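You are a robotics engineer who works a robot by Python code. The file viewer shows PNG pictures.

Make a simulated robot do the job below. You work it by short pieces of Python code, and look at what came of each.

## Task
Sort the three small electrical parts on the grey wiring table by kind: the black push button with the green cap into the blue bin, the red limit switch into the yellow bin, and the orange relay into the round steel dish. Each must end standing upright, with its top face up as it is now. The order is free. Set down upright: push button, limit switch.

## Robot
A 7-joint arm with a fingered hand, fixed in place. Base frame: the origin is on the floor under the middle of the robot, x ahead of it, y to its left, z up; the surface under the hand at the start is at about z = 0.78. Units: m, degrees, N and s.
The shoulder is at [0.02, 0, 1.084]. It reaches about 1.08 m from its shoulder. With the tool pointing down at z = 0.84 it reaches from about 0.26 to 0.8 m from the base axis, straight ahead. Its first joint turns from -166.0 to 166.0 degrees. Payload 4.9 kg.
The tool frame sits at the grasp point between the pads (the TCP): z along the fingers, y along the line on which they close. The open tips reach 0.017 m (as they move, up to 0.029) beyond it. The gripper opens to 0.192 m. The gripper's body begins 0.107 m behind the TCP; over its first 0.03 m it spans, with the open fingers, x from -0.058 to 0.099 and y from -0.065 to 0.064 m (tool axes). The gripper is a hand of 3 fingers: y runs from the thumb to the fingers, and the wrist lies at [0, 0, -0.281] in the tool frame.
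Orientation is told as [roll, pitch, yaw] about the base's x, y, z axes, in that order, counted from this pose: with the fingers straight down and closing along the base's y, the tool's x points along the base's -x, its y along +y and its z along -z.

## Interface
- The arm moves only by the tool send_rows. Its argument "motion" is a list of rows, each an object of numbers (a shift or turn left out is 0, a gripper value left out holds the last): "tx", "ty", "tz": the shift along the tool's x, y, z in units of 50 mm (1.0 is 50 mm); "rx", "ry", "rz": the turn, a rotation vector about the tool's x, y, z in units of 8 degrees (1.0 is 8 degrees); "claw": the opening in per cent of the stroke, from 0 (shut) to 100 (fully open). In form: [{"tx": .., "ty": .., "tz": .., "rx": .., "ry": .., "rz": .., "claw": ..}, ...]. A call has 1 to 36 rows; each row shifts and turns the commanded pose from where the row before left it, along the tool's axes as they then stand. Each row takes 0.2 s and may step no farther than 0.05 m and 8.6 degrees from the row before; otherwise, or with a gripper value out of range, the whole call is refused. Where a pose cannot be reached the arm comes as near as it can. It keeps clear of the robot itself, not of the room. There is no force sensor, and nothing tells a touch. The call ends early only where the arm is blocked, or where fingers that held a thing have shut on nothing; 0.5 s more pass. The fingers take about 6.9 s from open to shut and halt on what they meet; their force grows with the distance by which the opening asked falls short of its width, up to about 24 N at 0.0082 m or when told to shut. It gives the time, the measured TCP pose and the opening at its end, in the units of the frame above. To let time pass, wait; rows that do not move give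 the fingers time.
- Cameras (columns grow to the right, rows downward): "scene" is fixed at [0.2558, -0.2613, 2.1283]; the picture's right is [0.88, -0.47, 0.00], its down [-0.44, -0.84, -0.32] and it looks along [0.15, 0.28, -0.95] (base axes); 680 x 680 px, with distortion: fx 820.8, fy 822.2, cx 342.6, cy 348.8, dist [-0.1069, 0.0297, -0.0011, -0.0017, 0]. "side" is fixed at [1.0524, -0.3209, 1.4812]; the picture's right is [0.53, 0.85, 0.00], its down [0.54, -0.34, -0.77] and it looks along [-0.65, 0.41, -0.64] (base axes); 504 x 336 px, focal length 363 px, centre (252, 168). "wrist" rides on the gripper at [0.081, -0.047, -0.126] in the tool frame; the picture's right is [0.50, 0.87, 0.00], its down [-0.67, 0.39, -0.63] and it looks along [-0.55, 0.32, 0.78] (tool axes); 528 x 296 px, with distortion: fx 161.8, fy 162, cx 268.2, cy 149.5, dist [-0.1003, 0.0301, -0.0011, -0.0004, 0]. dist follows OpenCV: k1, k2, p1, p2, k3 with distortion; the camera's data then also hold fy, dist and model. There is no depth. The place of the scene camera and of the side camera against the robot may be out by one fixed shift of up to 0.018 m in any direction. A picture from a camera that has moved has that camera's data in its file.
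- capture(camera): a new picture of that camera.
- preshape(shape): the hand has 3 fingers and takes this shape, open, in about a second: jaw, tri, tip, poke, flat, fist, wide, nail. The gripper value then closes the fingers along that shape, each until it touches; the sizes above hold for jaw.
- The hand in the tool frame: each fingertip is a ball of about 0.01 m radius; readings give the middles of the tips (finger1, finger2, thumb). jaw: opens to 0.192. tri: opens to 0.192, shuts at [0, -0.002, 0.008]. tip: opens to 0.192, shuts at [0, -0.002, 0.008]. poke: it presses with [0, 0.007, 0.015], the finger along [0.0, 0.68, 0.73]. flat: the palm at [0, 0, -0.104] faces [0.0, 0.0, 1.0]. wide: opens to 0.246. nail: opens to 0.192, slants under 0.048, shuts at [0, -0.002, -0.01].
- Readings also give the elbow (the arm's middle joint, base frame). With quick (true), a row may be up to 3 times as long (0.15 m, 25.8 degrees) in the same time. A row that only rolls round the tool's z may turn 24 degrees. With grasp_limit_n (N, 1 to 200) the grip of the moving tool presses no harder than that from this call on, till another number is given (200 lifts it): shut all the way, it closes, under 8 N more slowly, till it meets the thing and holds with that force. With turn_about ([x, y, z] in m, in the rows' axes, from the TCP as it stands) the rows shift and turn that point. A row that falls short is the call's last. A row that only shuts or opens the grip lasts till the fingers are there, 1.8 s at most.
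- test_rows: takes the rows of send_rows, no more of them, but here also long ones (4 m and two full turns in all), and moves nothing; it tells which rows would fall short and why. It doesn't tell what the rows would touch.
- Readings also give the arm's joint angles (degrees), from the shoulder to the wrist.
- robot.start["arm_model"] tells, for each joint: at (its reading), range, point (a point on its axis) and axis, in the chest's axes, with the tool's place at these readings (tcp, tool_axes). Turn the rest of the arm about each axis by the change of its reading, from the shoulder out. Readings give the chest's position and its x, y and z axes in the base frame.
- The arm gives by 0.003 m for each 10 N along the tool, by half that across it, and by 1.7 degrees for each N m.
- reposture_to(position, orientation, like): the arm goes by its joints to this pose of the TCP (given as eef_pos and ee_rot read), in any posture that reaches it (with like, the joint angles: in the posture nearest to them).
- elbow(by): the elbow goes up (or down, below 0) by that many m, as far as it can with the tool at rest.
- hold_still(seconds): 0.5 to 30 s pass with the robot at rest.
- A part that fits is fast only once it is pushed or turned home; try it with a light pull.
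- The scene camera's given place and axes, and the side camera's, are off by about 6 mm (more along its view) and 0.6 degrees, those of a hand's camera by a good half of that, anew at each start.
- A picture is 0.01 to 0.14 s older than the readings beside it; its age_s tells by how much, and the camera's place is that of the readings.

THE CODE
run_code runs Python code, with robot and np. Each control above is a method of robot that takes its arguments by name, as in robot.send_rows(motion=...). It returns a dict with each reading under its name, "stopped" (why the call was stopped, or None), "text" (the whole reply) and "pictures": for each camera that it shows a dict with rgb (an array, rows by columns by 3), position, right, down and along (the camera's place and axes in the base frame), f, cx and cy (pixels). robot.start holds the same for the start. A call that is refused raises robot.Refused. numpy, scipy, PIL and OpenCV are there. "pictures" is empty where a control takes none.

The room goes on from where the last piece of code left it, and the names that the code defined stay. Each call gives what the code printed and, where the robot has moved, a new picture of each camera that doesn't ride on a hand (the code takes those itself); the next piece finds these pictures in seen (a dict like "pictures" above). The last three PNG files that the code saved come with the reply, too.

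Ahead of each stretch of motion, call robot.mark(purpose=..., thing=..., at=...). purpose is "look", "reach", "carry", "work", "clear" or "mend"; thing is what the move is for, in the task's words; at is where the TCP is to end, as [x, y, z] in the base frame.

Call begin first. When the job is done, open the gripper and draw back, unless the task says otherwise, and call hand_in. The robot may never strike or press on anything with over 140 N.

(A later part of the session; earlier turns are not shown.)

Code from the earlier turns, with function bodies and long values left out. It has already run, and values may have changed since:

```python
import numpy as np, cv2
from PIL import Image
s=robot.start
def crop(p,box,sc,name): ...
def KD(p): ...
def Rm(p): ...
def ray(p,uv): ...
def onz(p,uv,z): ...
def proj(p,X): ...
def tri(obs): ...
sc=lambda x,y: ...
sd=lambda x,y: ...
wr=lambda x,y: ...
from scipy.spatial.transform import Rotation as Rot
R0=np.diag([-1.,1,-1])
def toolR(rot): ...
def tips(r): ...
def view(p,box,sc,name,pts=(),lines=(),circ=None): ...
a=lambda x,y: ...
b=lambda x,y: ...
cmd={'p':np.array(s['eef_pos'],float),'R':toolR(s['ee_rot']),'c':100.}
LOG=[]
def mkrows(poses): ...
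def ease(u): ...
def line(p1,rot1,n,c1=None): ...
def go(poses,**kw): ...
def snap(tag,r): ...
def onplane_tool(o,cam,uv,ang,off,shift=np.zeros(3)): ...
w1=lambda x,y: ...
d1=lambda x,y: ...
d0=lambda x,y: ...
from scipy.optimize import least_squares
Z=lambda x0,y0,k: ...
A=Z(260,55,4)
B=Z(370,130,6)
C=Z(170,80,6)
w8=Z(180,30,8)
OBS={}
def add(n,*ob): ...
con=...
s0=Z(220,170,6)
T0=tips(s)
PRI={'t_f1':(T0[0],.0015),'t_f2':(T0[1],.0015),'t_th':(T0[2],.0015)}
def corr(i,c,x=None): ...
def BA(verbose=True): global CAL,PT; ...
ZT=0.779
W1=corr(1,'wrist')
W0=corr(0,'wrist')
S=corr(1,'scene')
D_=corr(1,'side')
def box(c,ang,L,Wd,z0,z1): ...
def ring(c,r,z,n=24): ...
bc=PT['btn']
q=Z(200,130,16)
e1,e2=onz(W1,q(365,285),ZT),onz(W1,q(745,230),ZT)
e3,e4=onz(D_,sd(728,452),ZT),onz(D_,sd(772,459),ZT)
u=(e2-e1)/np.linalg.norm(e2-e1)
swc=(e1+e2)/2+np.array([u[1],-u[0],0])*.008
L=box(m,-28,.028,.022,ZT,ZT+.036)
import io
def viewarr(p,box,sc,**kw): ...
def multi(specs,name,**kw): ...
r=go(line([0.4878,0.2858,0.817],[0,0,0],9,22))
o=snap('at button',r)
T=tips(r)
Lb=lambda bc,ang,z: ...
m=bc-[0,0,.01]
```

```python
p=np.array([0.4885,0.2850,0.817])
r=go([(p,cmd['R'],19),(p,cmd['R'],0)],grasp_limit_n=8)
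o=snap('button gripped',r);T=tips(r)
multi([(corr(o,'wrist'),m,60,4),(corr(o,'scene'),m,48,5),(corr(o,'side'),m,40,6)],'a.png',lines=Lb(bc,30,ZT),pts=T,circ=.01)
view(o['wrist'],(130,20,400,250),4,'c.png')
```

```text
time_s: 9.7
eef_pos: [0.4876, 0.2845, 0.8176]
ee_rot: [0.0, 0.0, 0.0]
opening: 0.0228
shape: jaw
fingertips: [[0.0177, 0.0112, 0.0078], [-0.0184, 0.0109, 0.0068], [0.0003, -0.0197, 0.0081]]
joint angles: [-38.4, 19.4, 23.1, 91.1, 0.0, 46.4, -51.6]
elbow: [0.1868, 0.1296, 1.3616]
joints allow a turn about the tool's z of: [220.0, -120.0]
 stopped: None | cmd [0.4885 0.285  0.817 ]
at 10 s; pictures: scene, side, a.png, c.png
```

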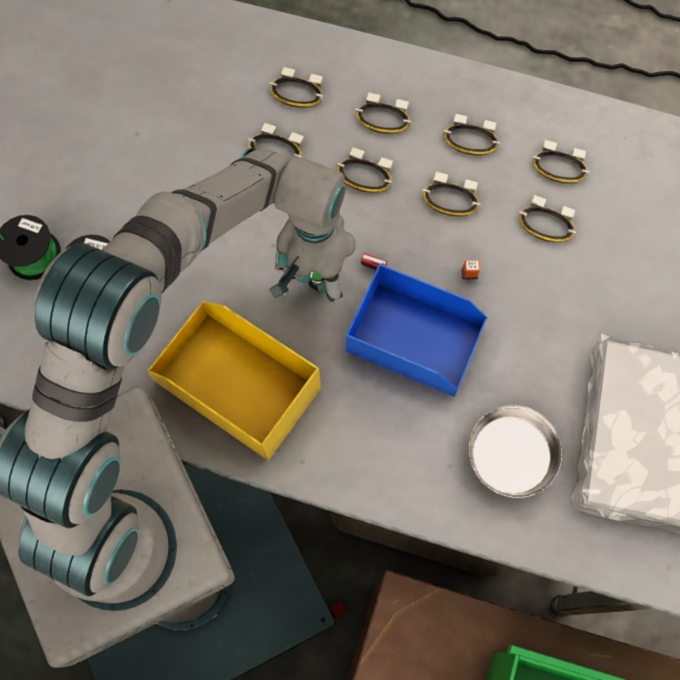

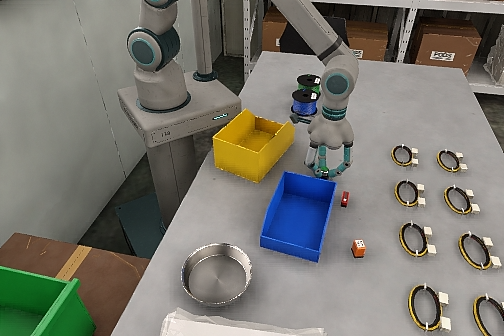

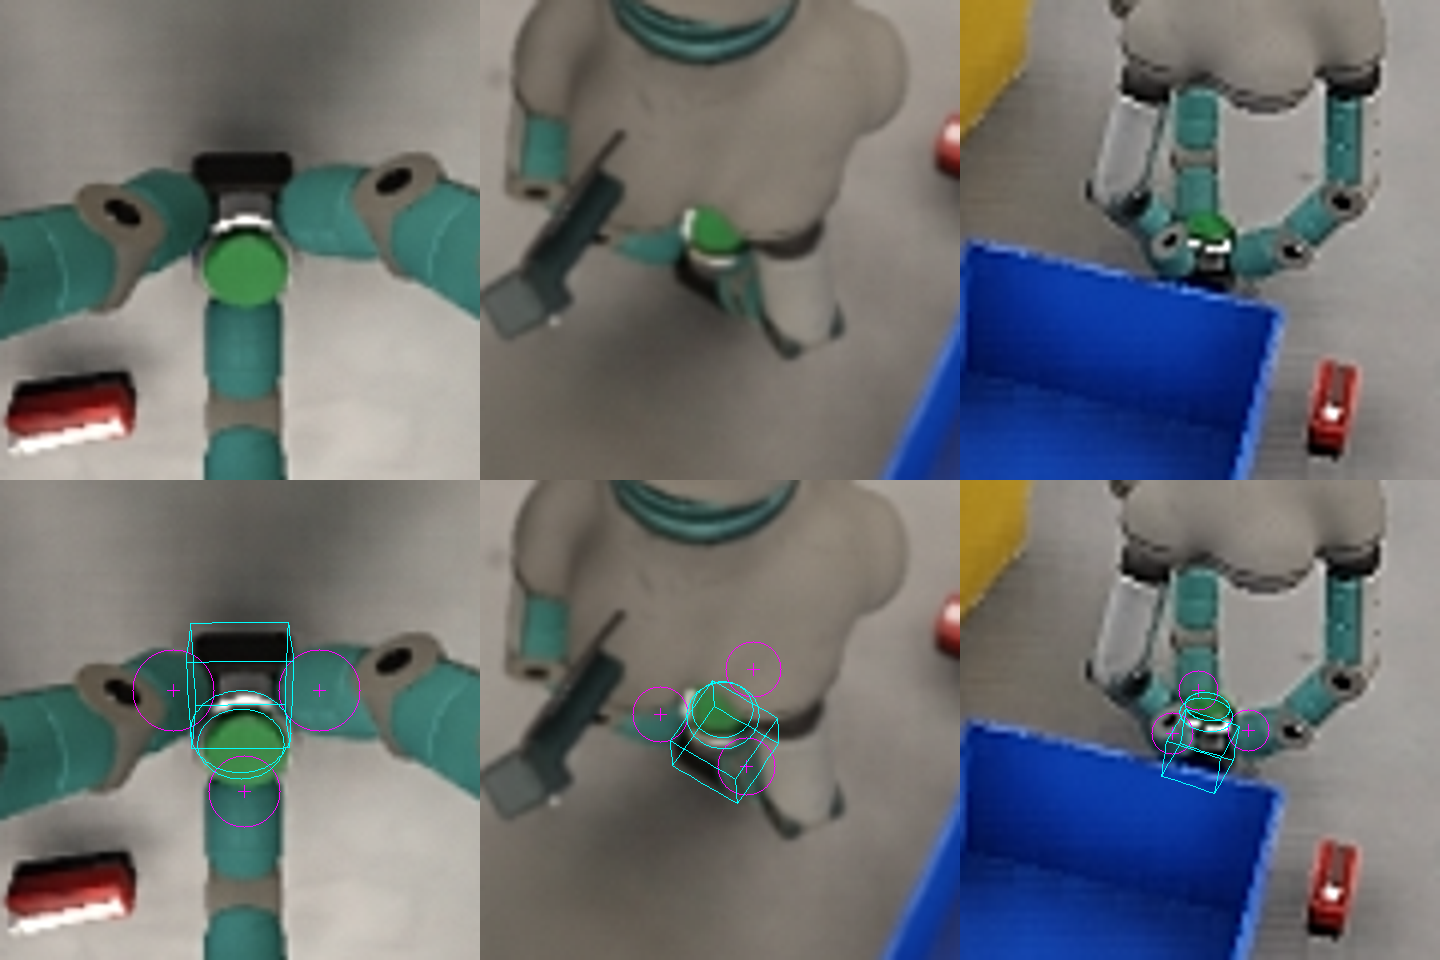

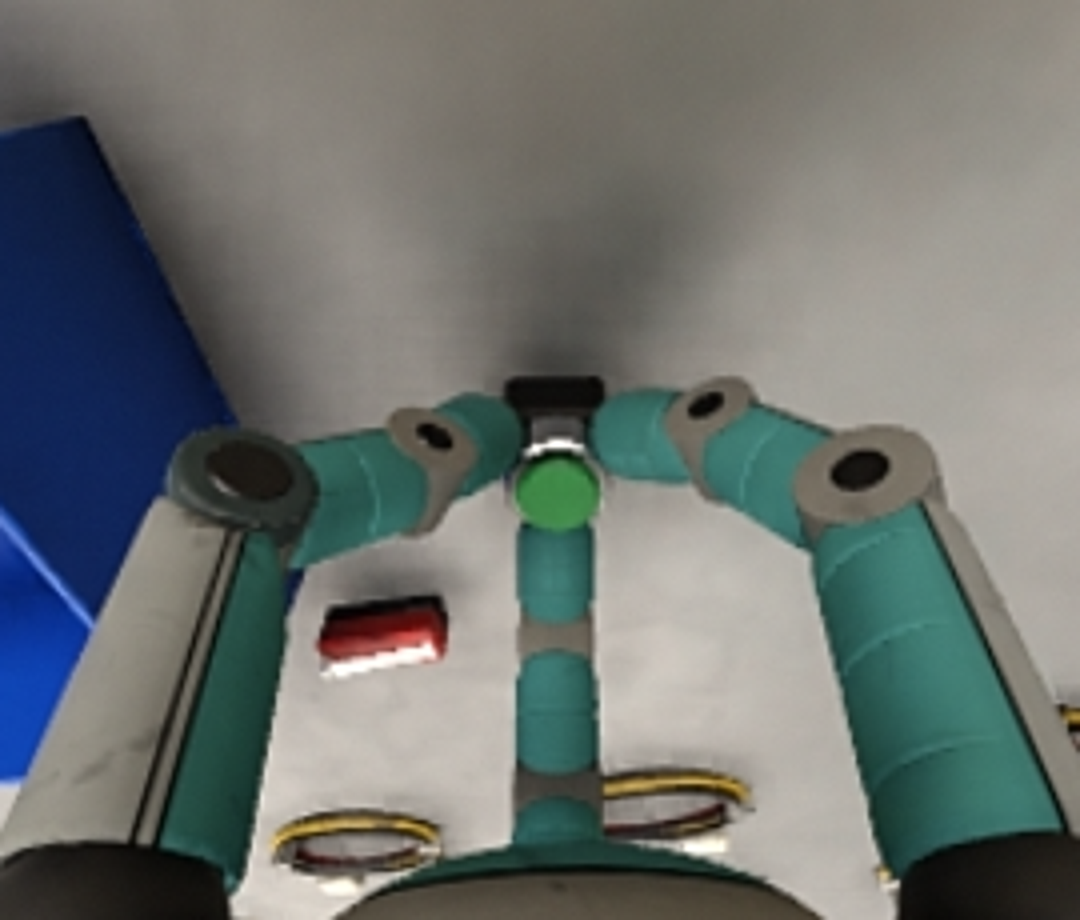

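```python
def optool(o,uv,ang,off=.011):
    oo=dict(o);oo['wrist']=corr(o,'wrist');return onplane_tool(oo,'wrist',uv,ang,off)
FM={}
FM[.192]=([optool(LOG[0],wr(*u),30) for u in [(1003,319),(965,226)]],[optool(LOG[0],wr(*u),270) for u in [(345,321),(372,229)]])
FM[.057]=([optool(LOG[1],w1(*u),30) for u in [(937,447),(767,378)]],[optool(LOG[1],w1(*u),270) for u in [(152,448),(360,405)]])
FM[.023]=([optool(LOG[3],w1(*u),30) for u in [(860,470),(706,404)]],[optool(LOG[3],w1(*u),270) for u in [(249,471),(434,436)]])
print(FM)
def chain(op,k):
    ks=sorted(FM);arr=np.array([np.array(FM[x][k]).ravel() for x in ks])
    from scipy.interpolate import interp1d
    v=interp1d(ks,arr,axis=0,fill_value='extrapolate')(op)
    J1=np.array([.054,-.109]);J2=v[:2];J3=v[2:];tip=np.array([op/2+.01,.008])
    d=(J2-J1)/np.linalg.norm(J2-J1);n=np.array([d[1],-d[0]])
    d2=(J3-J2)/np.linalg.norm(J3-J2);n2=np.array([d2[1],-d2[0]])
    return [J1,J2-d*.01+n*.005,J2,J3-d2*.008+n2*.003,J3,tip]
def handpts(p,yaw,op):
    R=toolR([0,0,yaw]);out=[]
    for ang,k in[(30,0),(150,0),(270,1)]:
        ch=chain(op,k);e=np.array([np.cos(np.radians(ang)),np.sin(np.radians(ang))])
        pts=np.vstack([np.linspace(a,b,10) for a,b in zip(ch[:-1],ch[1:])])
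        out.append(np.c_[np.outer(pts[:,0],e),pts[:,1]]@R.T+p)
    return out
from scipy.spatial import cKDTree
def binpts(A,B,C,D,zh,zl,kink):
    # A,B high corners; D next to A, C next to B
    out=[]
    def wall(p,q,hf):
        Lw=np.linalg.norm((q-p)[:2])
        for t in np.linspace(0,1,int(Lw/.0015)):
            xy=p[:2]+(q-p)[:2]*t
            for z in np.arange(hf(t*Lw,Lw),ZT,-.0015): out.append([*xy,z])
    side=lambda s,Lw: zh if s<Lw-kink else zl+(zh-zl)*(Lw-s)/kink
    wall(A,B,lambda s,L:zh);wall(D,C,lambda s,L:zl);wall(A,D,side);wall(B,C,side)
    return cKDTree(np.array(out))
TB=binpts(PT['bA'],PT['bB'],PT['bC'],PT['bD'],.858,.818,.04)
TY=binpts(PT['yA'],PT['yB'],PT['yC'],PT['yD'],.889,.833,.055)
def clear(T,p,yaw,op): return [round(float(T.query(h)[0].min()-.012-.001),4) for h in handpts(np.array(p),yaw,op)]
bcn=(PT['bA']+PT['bB']+PT['bC']+PT['bD'])/4;bn=(PT['bA']-PT['bB']+PT['bD']-PT['bC']);bn[2]=0;print(np.linalg.norm(bn)/2);bn/=np.linalg.norm(bn);print(bcn,np.degrees(np.arctan2(bn[1],bn[0])))
for yaw in[8.5,-21.5,-51.5]:
    for off in[-.012,0,.012]:
        p=bcn+bn*off;p[2]=.819;print(yaw,off,p,clear(TB,p,yaw,.023),clear(TB,p,yaw,.04))
ycn=(PT['yA']+PT['yB']+PT['yC']+PT['yD'])/4;yn=(PT['yB']-PT['yA']+PT['yC']-PT['yD']);yn[2]=0;print(np.linalg.norm(yn)/2);yn/=np.linalg.norm(yn);print(ycn,np.degrees(np.arctan2(yn[1],yn[0])))
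for yaw in[-32.5,-62.5]:
    for off in[0,.01,.015]:
        p=ycn+yn*off;p[2]=.80;print(yaw,off,p,clear(TY,p,yaw,.025),clear(TY,p,yaw,.04))
for op in[.025,.04,.05]: print('switch',clear(TB,[.5965,.2775,.798],-50.5,op),'relay',clear(TB,[.734,.179,.812],-28,op))
```

```text
{0.192: ([array([ 0.0863, -0.0574]), array([ 0.0997, -0.0196])], [array([ 0.0857, -0.0559]), array([ 0.1   , -0.0198])]), 0.057: ([array([ 0.0715, -0.051 ]), array([ 0.0559, -0.0147])], [array([ 0.0712, -0.0494]), array([ 0.0471, -0.0163])]), 0.023: ([array([ 0.0585, -0.0494]), array([ 0.041 , -0.0138])], [array([ 0.0592, -0.0487]), array([ 0.0336, -0.0189])])}
0.1375723633285629
[0.5898 0.1185 0.8375] 38.45702622882067
8.5 -0.012 [0.5804 0.111  0.819 ] [0.0163, 0.0116, 0.0156] [0.0132, 0.0057, 0.0128]
8.5 0 [0.5898 0.1185 0.819 ] [0.0281, 0.0003, 0.0271] [0.025, -0.0056, 0.0242]
8.5 0.012 [0.5992 0.1259 0.819 ] [0.0357, -0.0109, 0.0388] [0.0307, -0.0129, 0.0359]
-21.5 -0.012 [0.5804 0.111  0.819 ] [0.028, 0.019, -0.0033] [0.0224, 0.0138, -0.0077]
-21.5 0 [0.5898 0.1185 0.819 ] [0.0281, 0.0076, 0.0069] [0.0224, 0.0023, 0.0025]
-21.5 0.012 [0.5992 0.1259 0.819 ] [0.0281, -0.0038, 0.0179] [0.0224, -0.0092, 0.0132]
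-51.5 -0.012 [0.5804 0.111  0.819 ] [0.0357, 0.0398, -0.0092] [0.0308, 0.0367, -0.0123]
-51.5 0 [0.5898 0.1185 0.819 ] [0.0276, 0.028, 0.0005] [0.0245, 0.0249, -0.0045]
-51.5 0.012 [0.5992 0.1259 0.819 ] [0.0158, 0.0162, 0.0107] [0.0126, 0.0131, 0.0056]
0.1471831240298063
[0.2828 0.187  0.8598] 27.648246580243644
-32.5 0 [0.2828 0.187  0.8   ] [0.0484, 0.006, 0.005] [0.0434, 0.0019, 0.0012]
-32.5 0.01 [0.2916 0.1916 0.8   ] [0.0484, -0.004, 0.015] [0.0434, -0.0081, 0.0112]
-32.5 0.015 [0.296  0.1939 0.8   ] [0.0451, -0.009, 0.02] [0.0434, -0.0125, 0.0162]
-62.5 0 [0.2828 0.187  0.8   ] [0.0285, 0.0293, -0.0033] [0.0261, 0.027, -0.0076]
-62.5 0.01 [0.2916 0.1916 0.8   ] [0.0185, 0.0193, 0.0067] [0.0161, 0.017, 0.0024]
-62.5 0.015 [0.296  0.1939 0.8   ] [0.0135, 0.0143, 0.0117] [0.0111, 0.012, 0.0074]
switch [0.0494, 0.0345, 0.0075] relay [0.0712, 0.0866, 0.0143]
switch [0.0565, 0.0383, 0.0074] relay [0.0721, 0.0926, 0.0105]
switch [0.0613, 0.0409, 0.0074] relay [0.0727, 0.0966, 0.0081]
at 10 s; pictures: none, as the robot has not moved
```

```python
def path(ways,yaw1,n,rad=.04,turn=(.15,.8),claw=None):
    # polyline with rounded corners, eased speed; yaw turned over a share of the way
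    Wp=[cmd['p']]+[np.array(w,float) for w in ways];pts=[Wp[0]]
    for i in range(1,len(Wp)-1):
        a,b,c=Wp[i-1:i+2];la,lc=np.linalg.norm(a-b),np.linalg.norm(c-b)
        ra=min(rad,la*(.9 if i==1 else .5));rc=min(rad,lc*(.9 if i==len(Wp)-2 else .5))
        p0=b+(a-b)/la*ra;p2=b+(c-b)/lc*rc
        pts+=[(1-t)**2*p0+2*t*(1-t)*b+t*t*p2 for t in np.linspace(0,1,20)]
    pts=np.array(pts+[Wp[-1]]);sl=np.r_[0,np.cumsum(np.linalg.norm(np.diff(pts,axis=0),axis=1))]
    yaw0=Rot.from_matrix(cmd['R']@R0.T).as_euler('xyz',degrees=True)[2];out=[]
    for i in range(1,n+1):
        u=ease(i/n);p=np.array([np.interp(u*sl[-1],sl,pts[:,k]) for k in range(3)])
        w=ease(np.clip((i/n-turn[0])/(turn[1]-turn[0]),0,1))
        c=None if claw is None else cmd['c']+(claw[0]-cmd['c'])*float(np.clip((i/n-claw[1])/(claw[2]-claw[1]),0,1))
        out.append((p,toolR([0,0,yaw0+(yaw1-yaw0)*w]),c))
    return out
def check(poses,op,hang=0):
    rows=mkrows(poses)
    print('max step',max(np.linalg.norm([w['tx'],w['ty'],w['tz']]) for w in rows),max(abs(w['rz']) for w in rows))
    for nm,T in(('blue',TB),('yellow',TY)):
        cl=[min(clear(T,p,Rot.from_matrix(R@R0.T).as_euler('xyz',degrees=True)[2],op if c is None else max(op,c*.00192))) for p,R,c in poses]
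        print(nm,'hand',min(cl),'row',int(np.argmin(cl)),'part',min(T.query(p-[0,0,hang])[0] for p,R,c in poses).round(4))
    print(robot.test_rows(motion=rows)['text'])
pb=bcn+bn*.015
ps=path([[.4885,.285,.922],[pb[0],pb[1],.922],[pb[0],pb[1],.828]],-51.5,22,turn=(.2,.72))
check(ps,.023,.038)
robot.mark(purpose='carry',thing='black push button with the green cap',at=[float(pb[0]),float(pb[1]),0.819])
r=go(ps)
o=snap('button over floor',r);T=tips(r)
m=cmd['p']-[0,0,.01]
multi([(corr(o,'wrist'),m,60,4),(corr(o,'scene'),m,80,3),(corr(o,'side'),m,48,5)],'a.png',lines=Lb(m,30-51.5,cmd['p'][2]-.038),pts=T,circ=.01)
view(o['wrist'],(0,0,528,296),2.5,'c.png')
```

```text
max step 0.5158017669609131 0.87635
Traceback (most recent call last):
  File "code12", line 27, in <module>
    check(ps,.023,.038)
    ~~~~~^^^^^^^^^^^^^^
  File "code12", line 23, in check
    print(nm,'hand',min(cl),'row',int(np.argmin(cl)),'part',min(T.query(p-[0,0,hang])[0] for p,R,c in poses).round(4))
                                                            ^^^^^^^^^^^^^^^^^^^^^^^^^^^^^^^^^^^^^^^^^^^^^^^^^^^^^^
AttributeError: 'float' object has no attribute 'round'
at 10 s; pictures: none, as the robot has not moved
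```

```python
def check(poses,op,hang=0):
    rows=mkrows(poses);ok=True
    print('max step',max(np.linalg.norm([w['tx'],w['ty'],w['tz']]) for w in rows),max(abs(w['rz']) for w in rows))
    for nm,T in(('blue',TB),('yellow',TY)):
        cl=[min(clear(T,p,Rot.from_matrix(R@R0.T).as_euler('xyz',degrees=True)[2],op if c is None else max(op,c*.00192))) for p,R,c in poses]
        print(nm,'hand',min(cl),'row',int(np.argmin(cl)),'part',round(min(T.query(p-[0,0,hang])[0] for p,R,c in poses),4)); ok&=min(cl)>.004
    print(robot.test_rows(motion=rows)['text']);return ok
assert check(ps,.023,.038)
robot.mark(purpose='carry',thing='black push button with the green cap',at=[float(pb[0]),float(pb[1]),0.819])
r=go(ps)
o=snap('button over floor',r);T=tips(r)
m=cmd['p']-[0,0,.01]
multi([(corr(o,'wrist'),m,60,4),(corr(o,'scene'),m,80,3),(corr(o,'side'),m,48,5)],'a.png',lines=Lb(m,30-51.5,cmd['p'][2]-.038),pts=T,circ=.01)
view(o['wrist'],(0,0,528,296),2.5,'c.png')
```

```text
max step 0.5158017669609131 0.87635
blue hand 0.0145 row 21 part 0.0262
yellow hand 0.1078 row 0 part 0.1541
every row is in reach
fingertips at the last pose, as now bent (base frame): [[0.599, 0.149, 0.821], [0.622, 0.121, 0.822], [0.586, 0.115, 0.821]]
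time_s: 12.3
eef_pos: [0.5454, 0.2054, 0.9224]
ee_rot: [0.0, 0.3, -33.7]
opening: 0.0046
shape: jaw
fingertips: [[0.0105, 0.0073, 0.0076], [-0.0132, 0.0064, 0.0081], [-0.0003, -0.011, 0.0076]]
joint angles: [-28.1, 15.1, 18.0, 88.0, 0.4, 58.9, -28.4]
elbow: [0.1777, 0.0862, 1.3871]
joints allow a turn about the tool's z of: [200.0, -140.0]
 stopped: stopped in row 12: the held thing left the tool; the commanded pose is now the measured one | cmd [0.6015 0.1278 0.828 ]
at 12 s; pictures: scene, side, a.png, c.png
```

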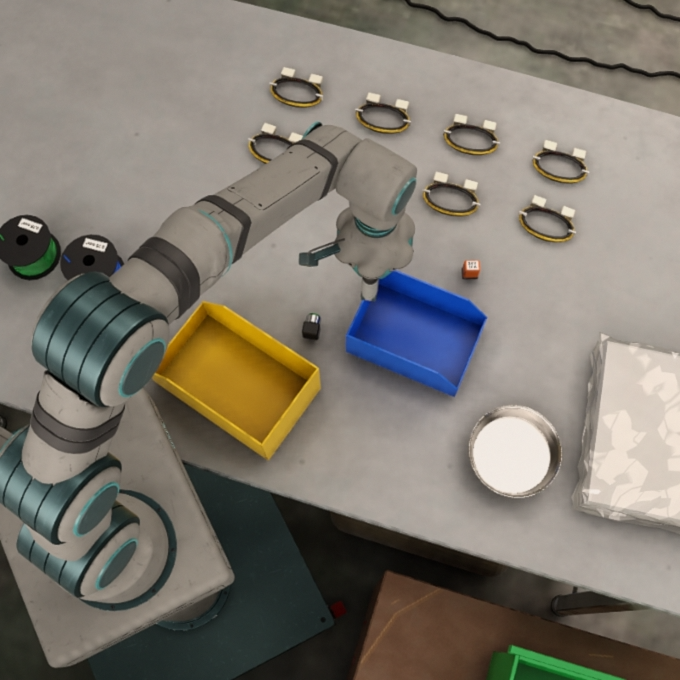

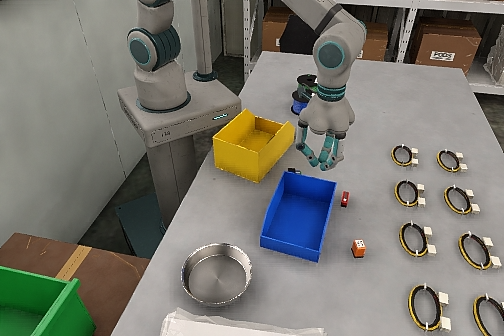

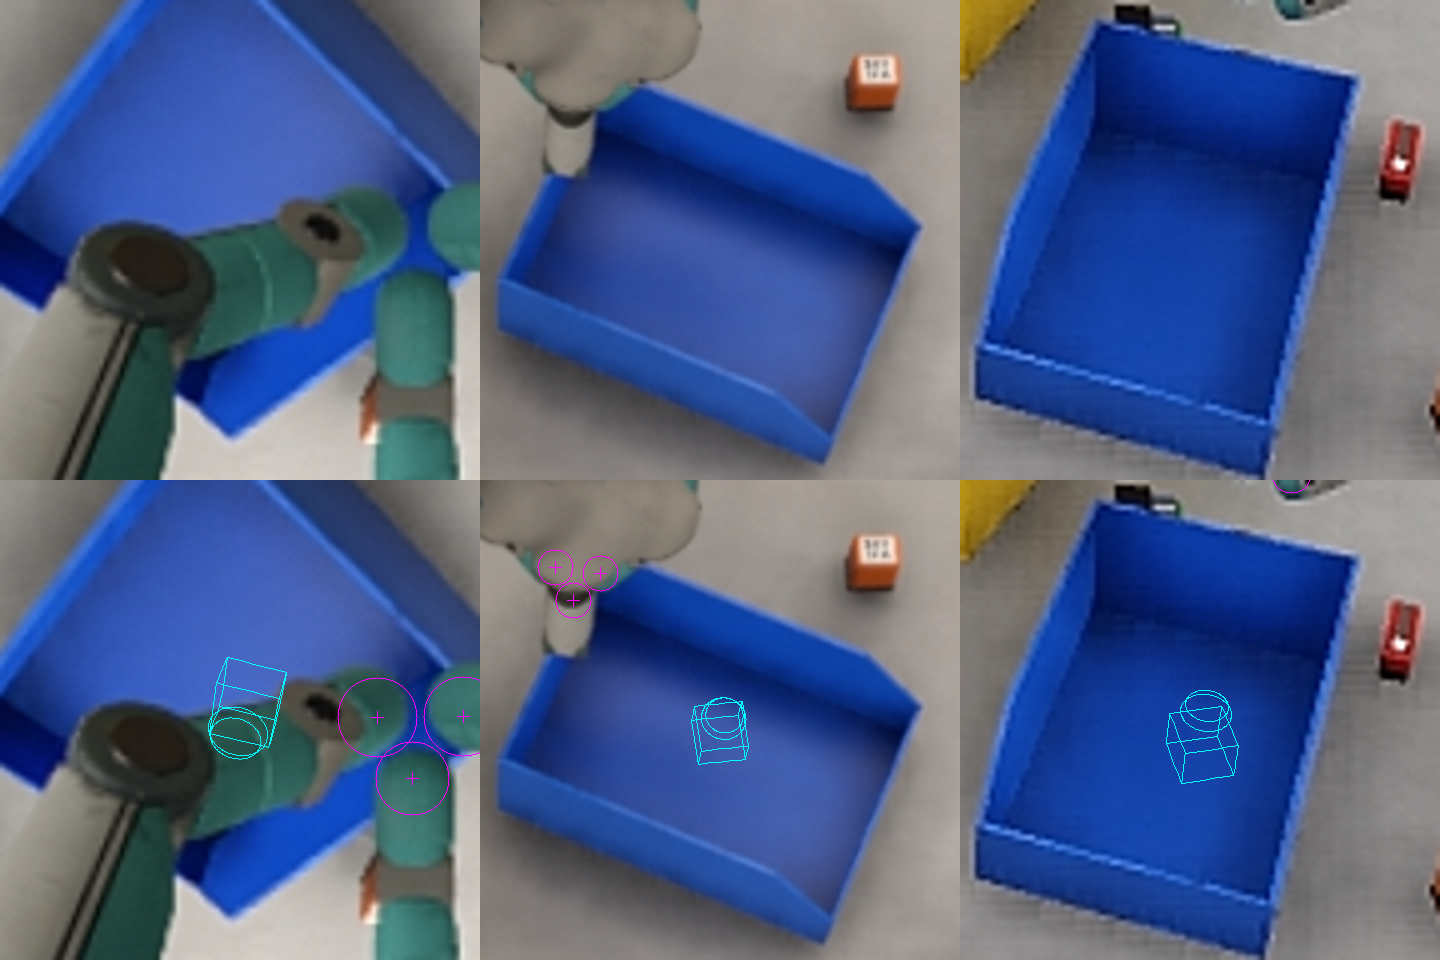

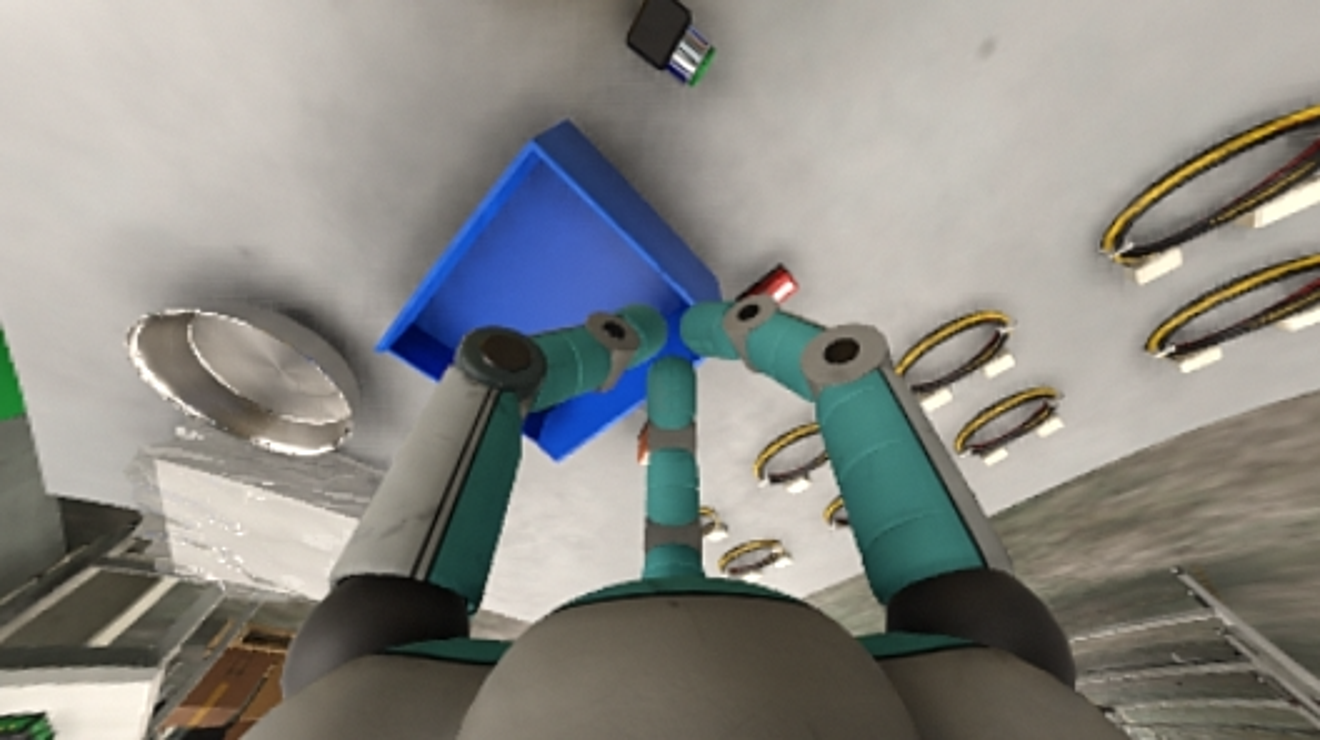

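```python
cmd['p']=np.array(r['eef_pos']);cmd['R']=toolR(r['ee_rot'])
_go=go
def go(poses,**kw):
    r=_go(poses,**kw)
    if r['stopped']: cmd['p']=np.array(r['eef_pos']);cmd['R']=toolR(r['ee_rot'])
    return r
W4,S4,D4=corr(4,'wrist'),corr(4,'scene'),corr(4,'side')
m=onz(S4,(312,326),ZT+.0135);print(m)
multi([(W4,m,24,12),(S4,m,18,16),(D4,m,12,24)],'a.png')
view(W4,(240,0,300,45),18,'b.png')
Image.fromarray(np.hstack([viewarr(LOG[i]['wrist'],(235,100,305,175),10) for i in(2,3)])).save('c.png')
```

```text
[0.4407 0.2153 0.7925]
at 12 s; pictures: a.png, b.png, c.png
```

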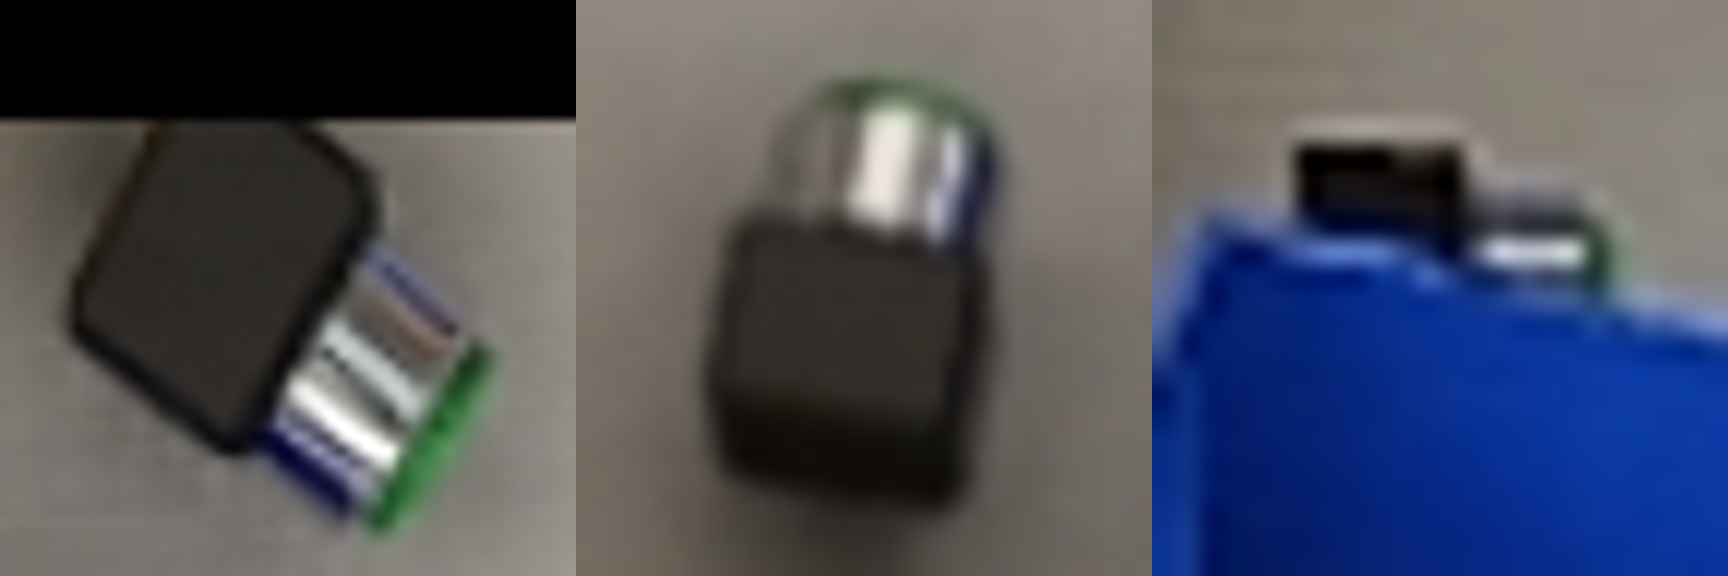

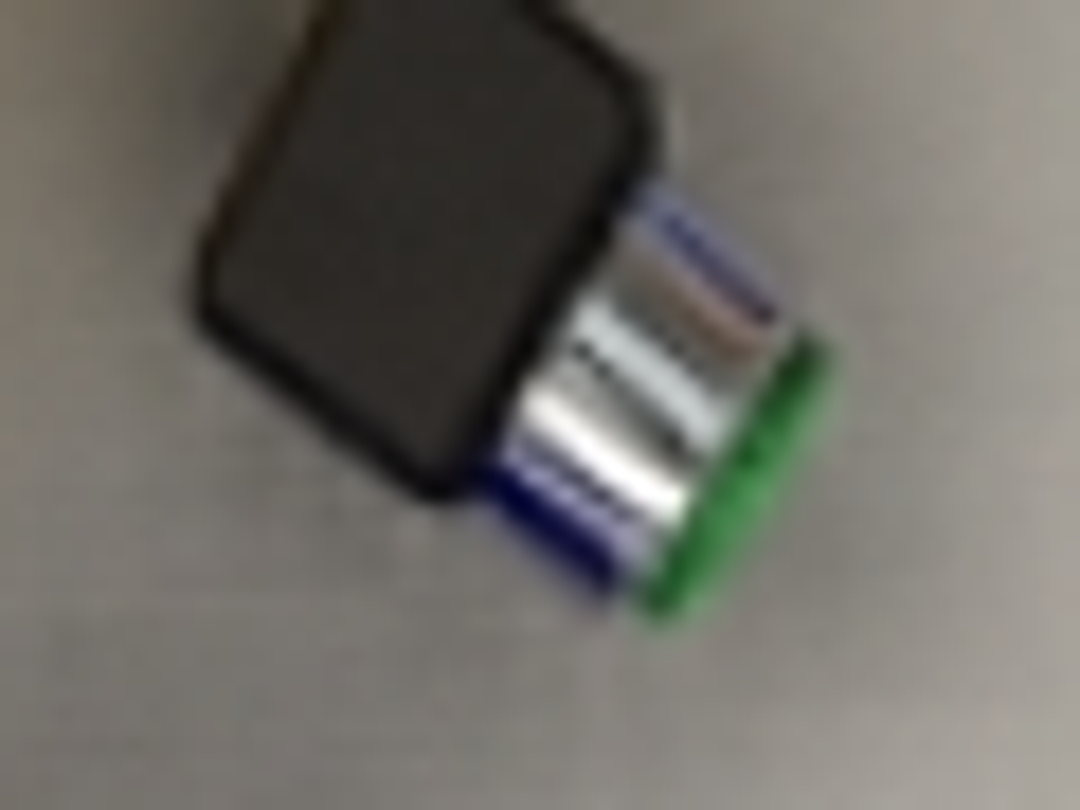

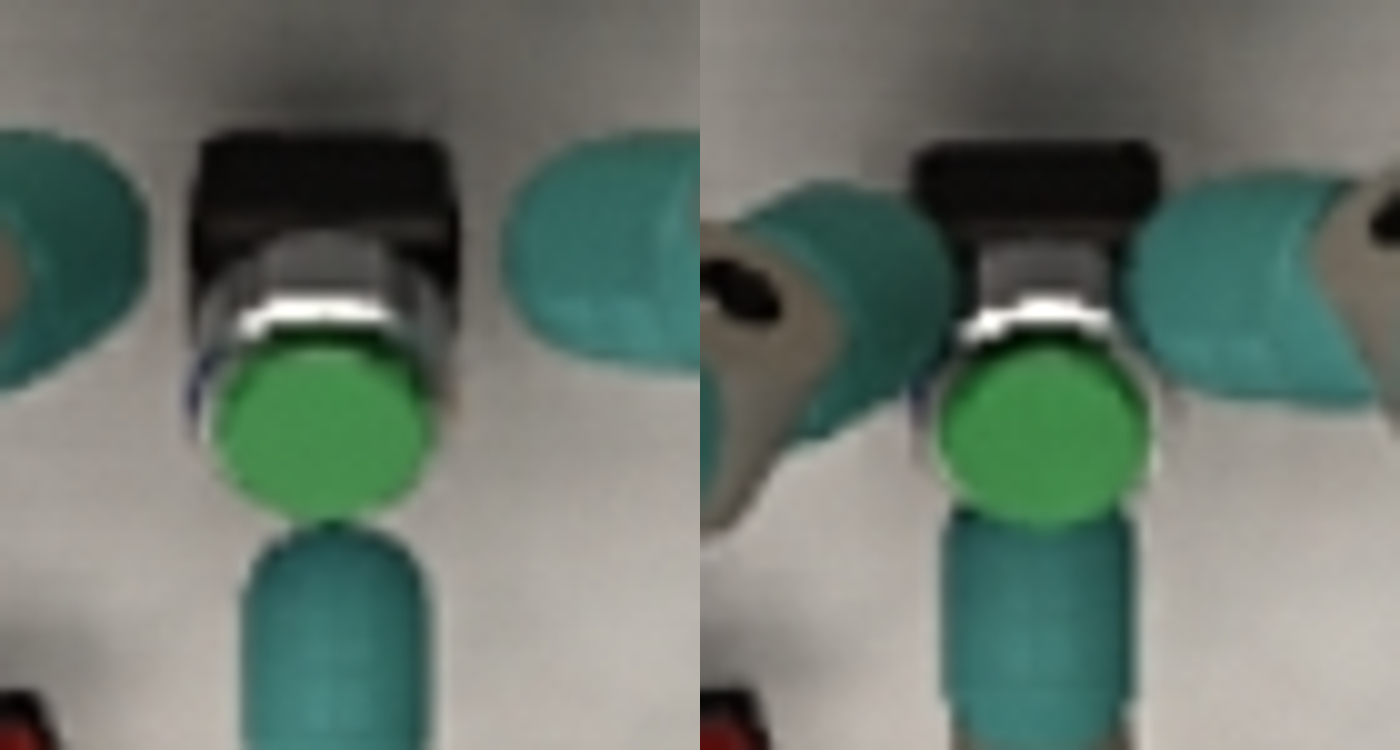

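```python
q=Z(240,0,18)
for nm,uv,z in[('bot corner',(190,310),.026),('top corner',(445,515),.026),('top corner2',(672,100),.026),('collar end a',(612,610),.0135),('collar end b',(815,305),.0135),('cap a',(660,632),.0135),('cap b',(842,352),.0135),('collar start',(478,500),.0135)]:
    print(nm,onz(W4,q(*uv),ZT+z))
def btnlines(org,Rb,w=.027,hb=.0215,hc=.035,ht=.0395,rc=.012,rp=.0102):
    L=box([0,0],0,w,w,0,hb)+ring([0,0],rc,hb)+ring([0,0],rc,hc)+ring([0,0],rp,ht)
    return [(org+Rb@a,org+Rb@b) for a,b in L]
def lyR(ang):
    u=np.array([np.cos(np.radians(ang)),np.sin(np.radians(ang)),0]);x=np.array([0,0,-1.]);return np.array([x,np.cross(u,x),u]).T
ang=57
org=onz(W4,q(751,492),ZT+.0135)-lyR(ang)[:,2]*.0395;print(org)
multi([(W4,m,24,10),(S4,m,20,12),(D4,m,12,20)],'a.png',lines=btnlines(org,lyR(ang)))
print(robot.start['arm_model']['range'])
```

```text
bot corner [0.4426 0.192  0.805 ]
top corner [0.4555 0.208  0.805 ]
top corner2 [0.4337 0.2246 0.805 ]
collar end a [0.4625 0.2197 0.7925]
collar end b [0.4448 0.235  0.7925]
cap a [0.4641 0.2232 0.7925]
cap b [0.4477 0.2368 0.7925]
collar start [0.4549 0.2104 0.7925]
[0.4342 0.197  0.7925]
[[-164.0, 164.0], [-84.0, 118.0], [-26.0, 95.0], [2.0, 147.0], [-164.0, 164.0], [-115.0, 115.0], [-172.0, 172.0]]
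at 12 s; pictures: a.png
```

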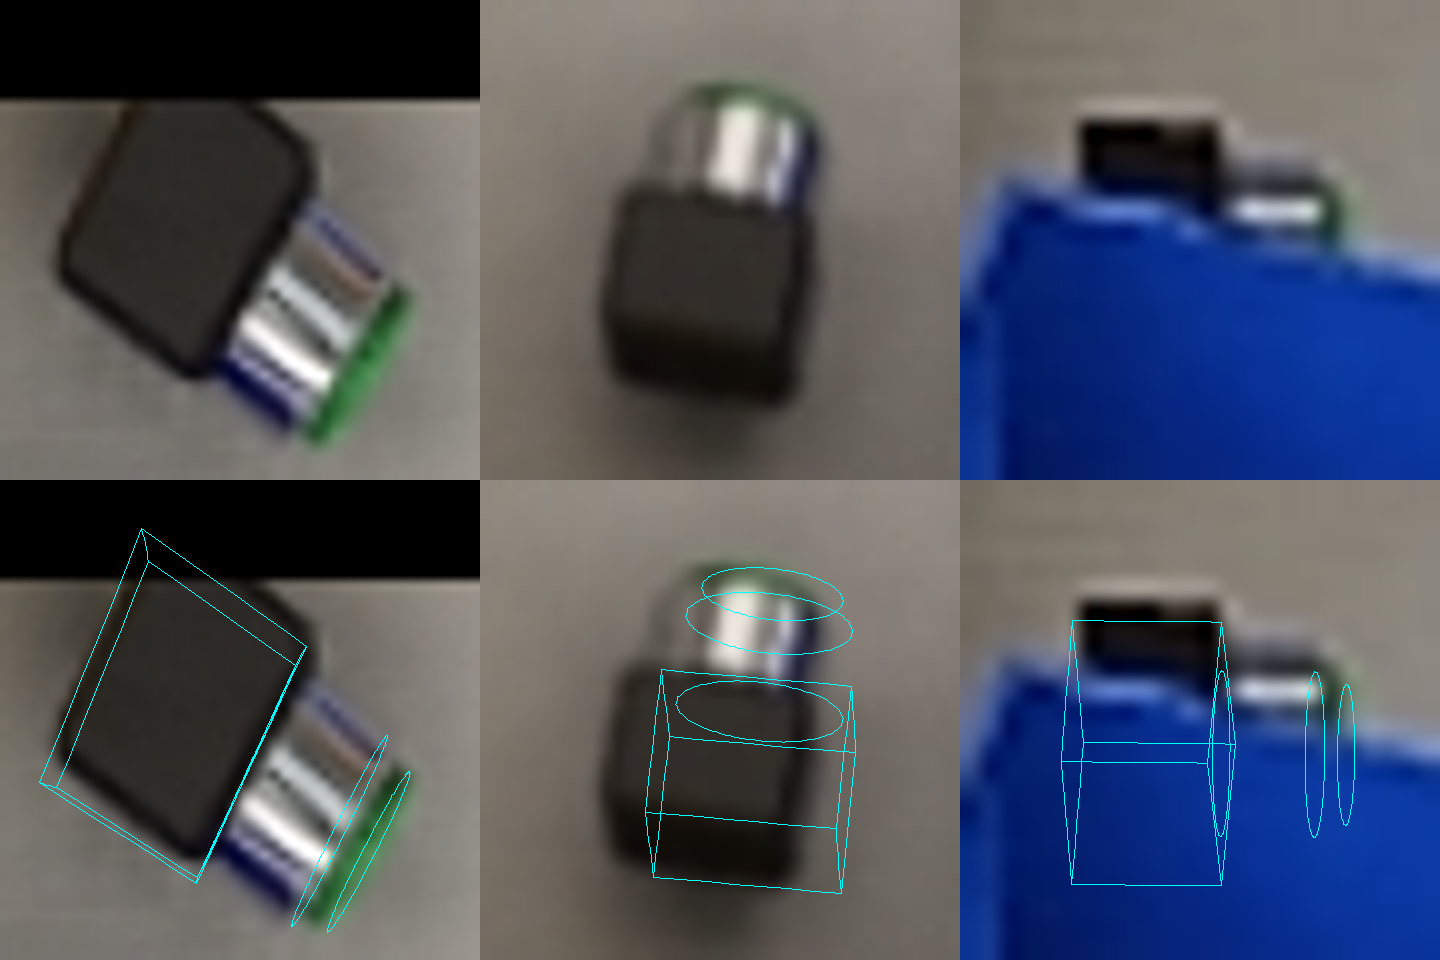

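```python
o=snap('rest after drop',r)
print(LOG[4]['wrist']['position'],o['wrist']['position'],LOG[4]['wrist']['along'],o['wrist']['along'])
W4,S4,D4=corr(o,'wrist'),corr(o,'scene'),corr(o,'side')
multi([(W4,m,24,10),(S4,m,20,12),(D4,m,12,20)],'a.png',lines=btnlines(org,lyR(ang)))
view(o['wrist'],(0,0,528,296),2.5,'c.png')
print(robot.test_rows(motion=[{'tx':0}]))
```

```text
[0.4521 0.2102 1.0475] [0.4521 0.2102 1.0475] [ 0.6287 -0.0361 -0.7767] [ 0.6287 -0.0361 -0.7767]
{'stopped': None, 'text': 'every row is in reach\nfingertips at the last pose, as now bent (base frame): [[0.54, 0.217, 0.915], [0.56, 0.204, 0.914], [0.539, 0.196, 0.914]]', 'every row is in reach': '', 'fingertips at the last pose, as now bent (base frame)': [[0.54, 0.217, 0.915], [0.56, 0.204, 0.914], [0.539, 0.196, 0.914]], 'pictures': {}}
at 12 s; pictures: scene, side, a.png, c.png
```

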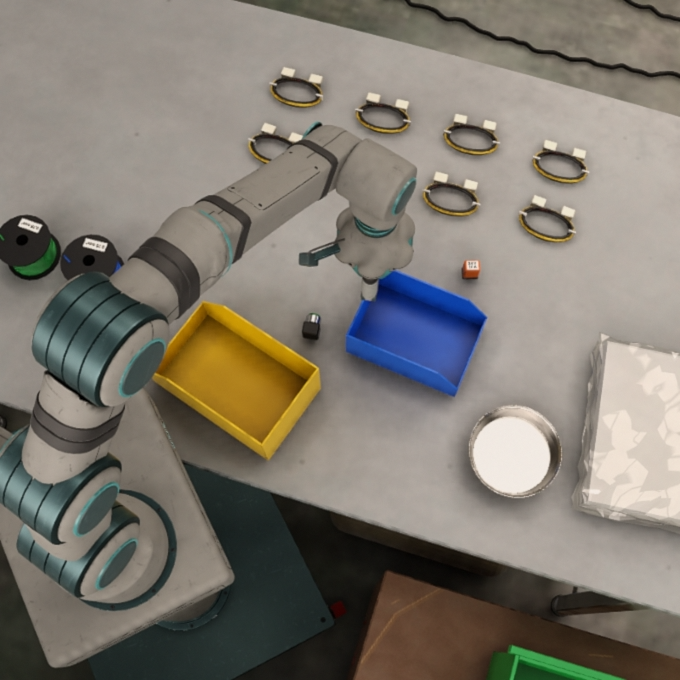

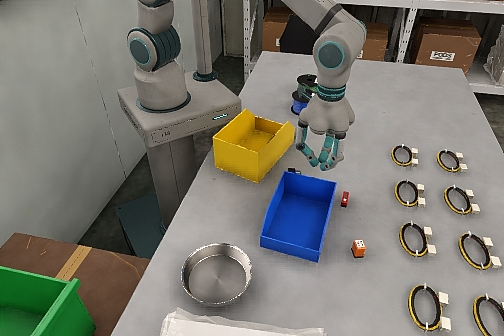

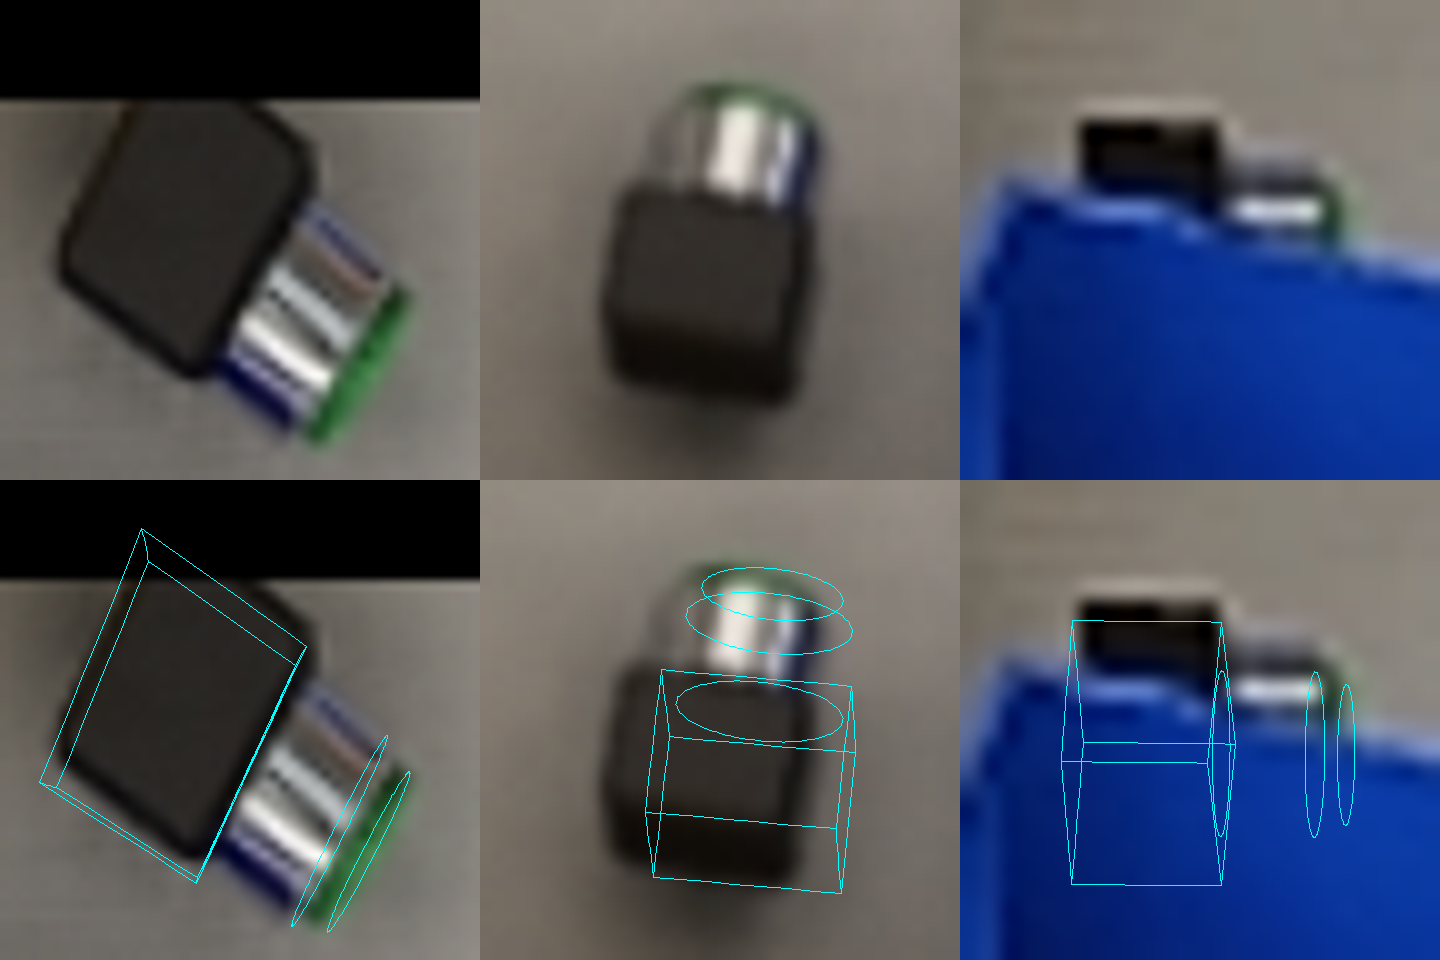

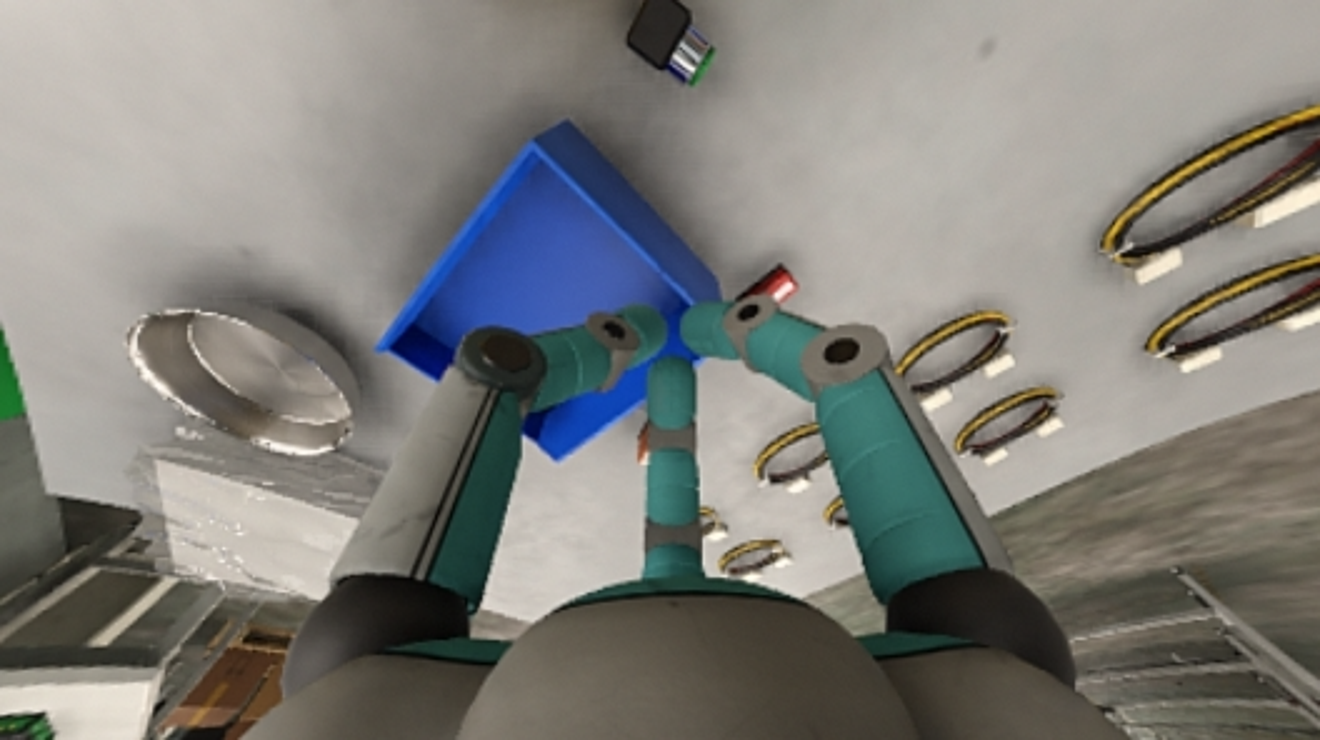

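```python
d=np.abs(LOG[5]['scene']['rgb'].astype(int)-LOG[3]['scene']['rgb'].astype(int)).astype(np.uint8)
Image.fromarray(np.clip(d.astype(int)*3,0,255).astype(np.uint8)[200:520,120:580]).resize((1380,960)).save('a.png')
d=np.abs(LOG[5]['side']['rgb'].astype(int)-LOG[3]['side']['rgb'].astype(int)).astype(np.uint8)
Image.fromarray(np.clip(d.astype(int)*3,0,255).astype(np.uint8)[80:320,160:400]).resize((960,960)).save('b.png')
view(W4,(130,0,430,200),4,'c.png',pts=[PT[k] for k in PT if not k.startswith('t_') and k[0]!='y'])
```

```text
at 12 s; pictures: a.png, b.png, c.png
```

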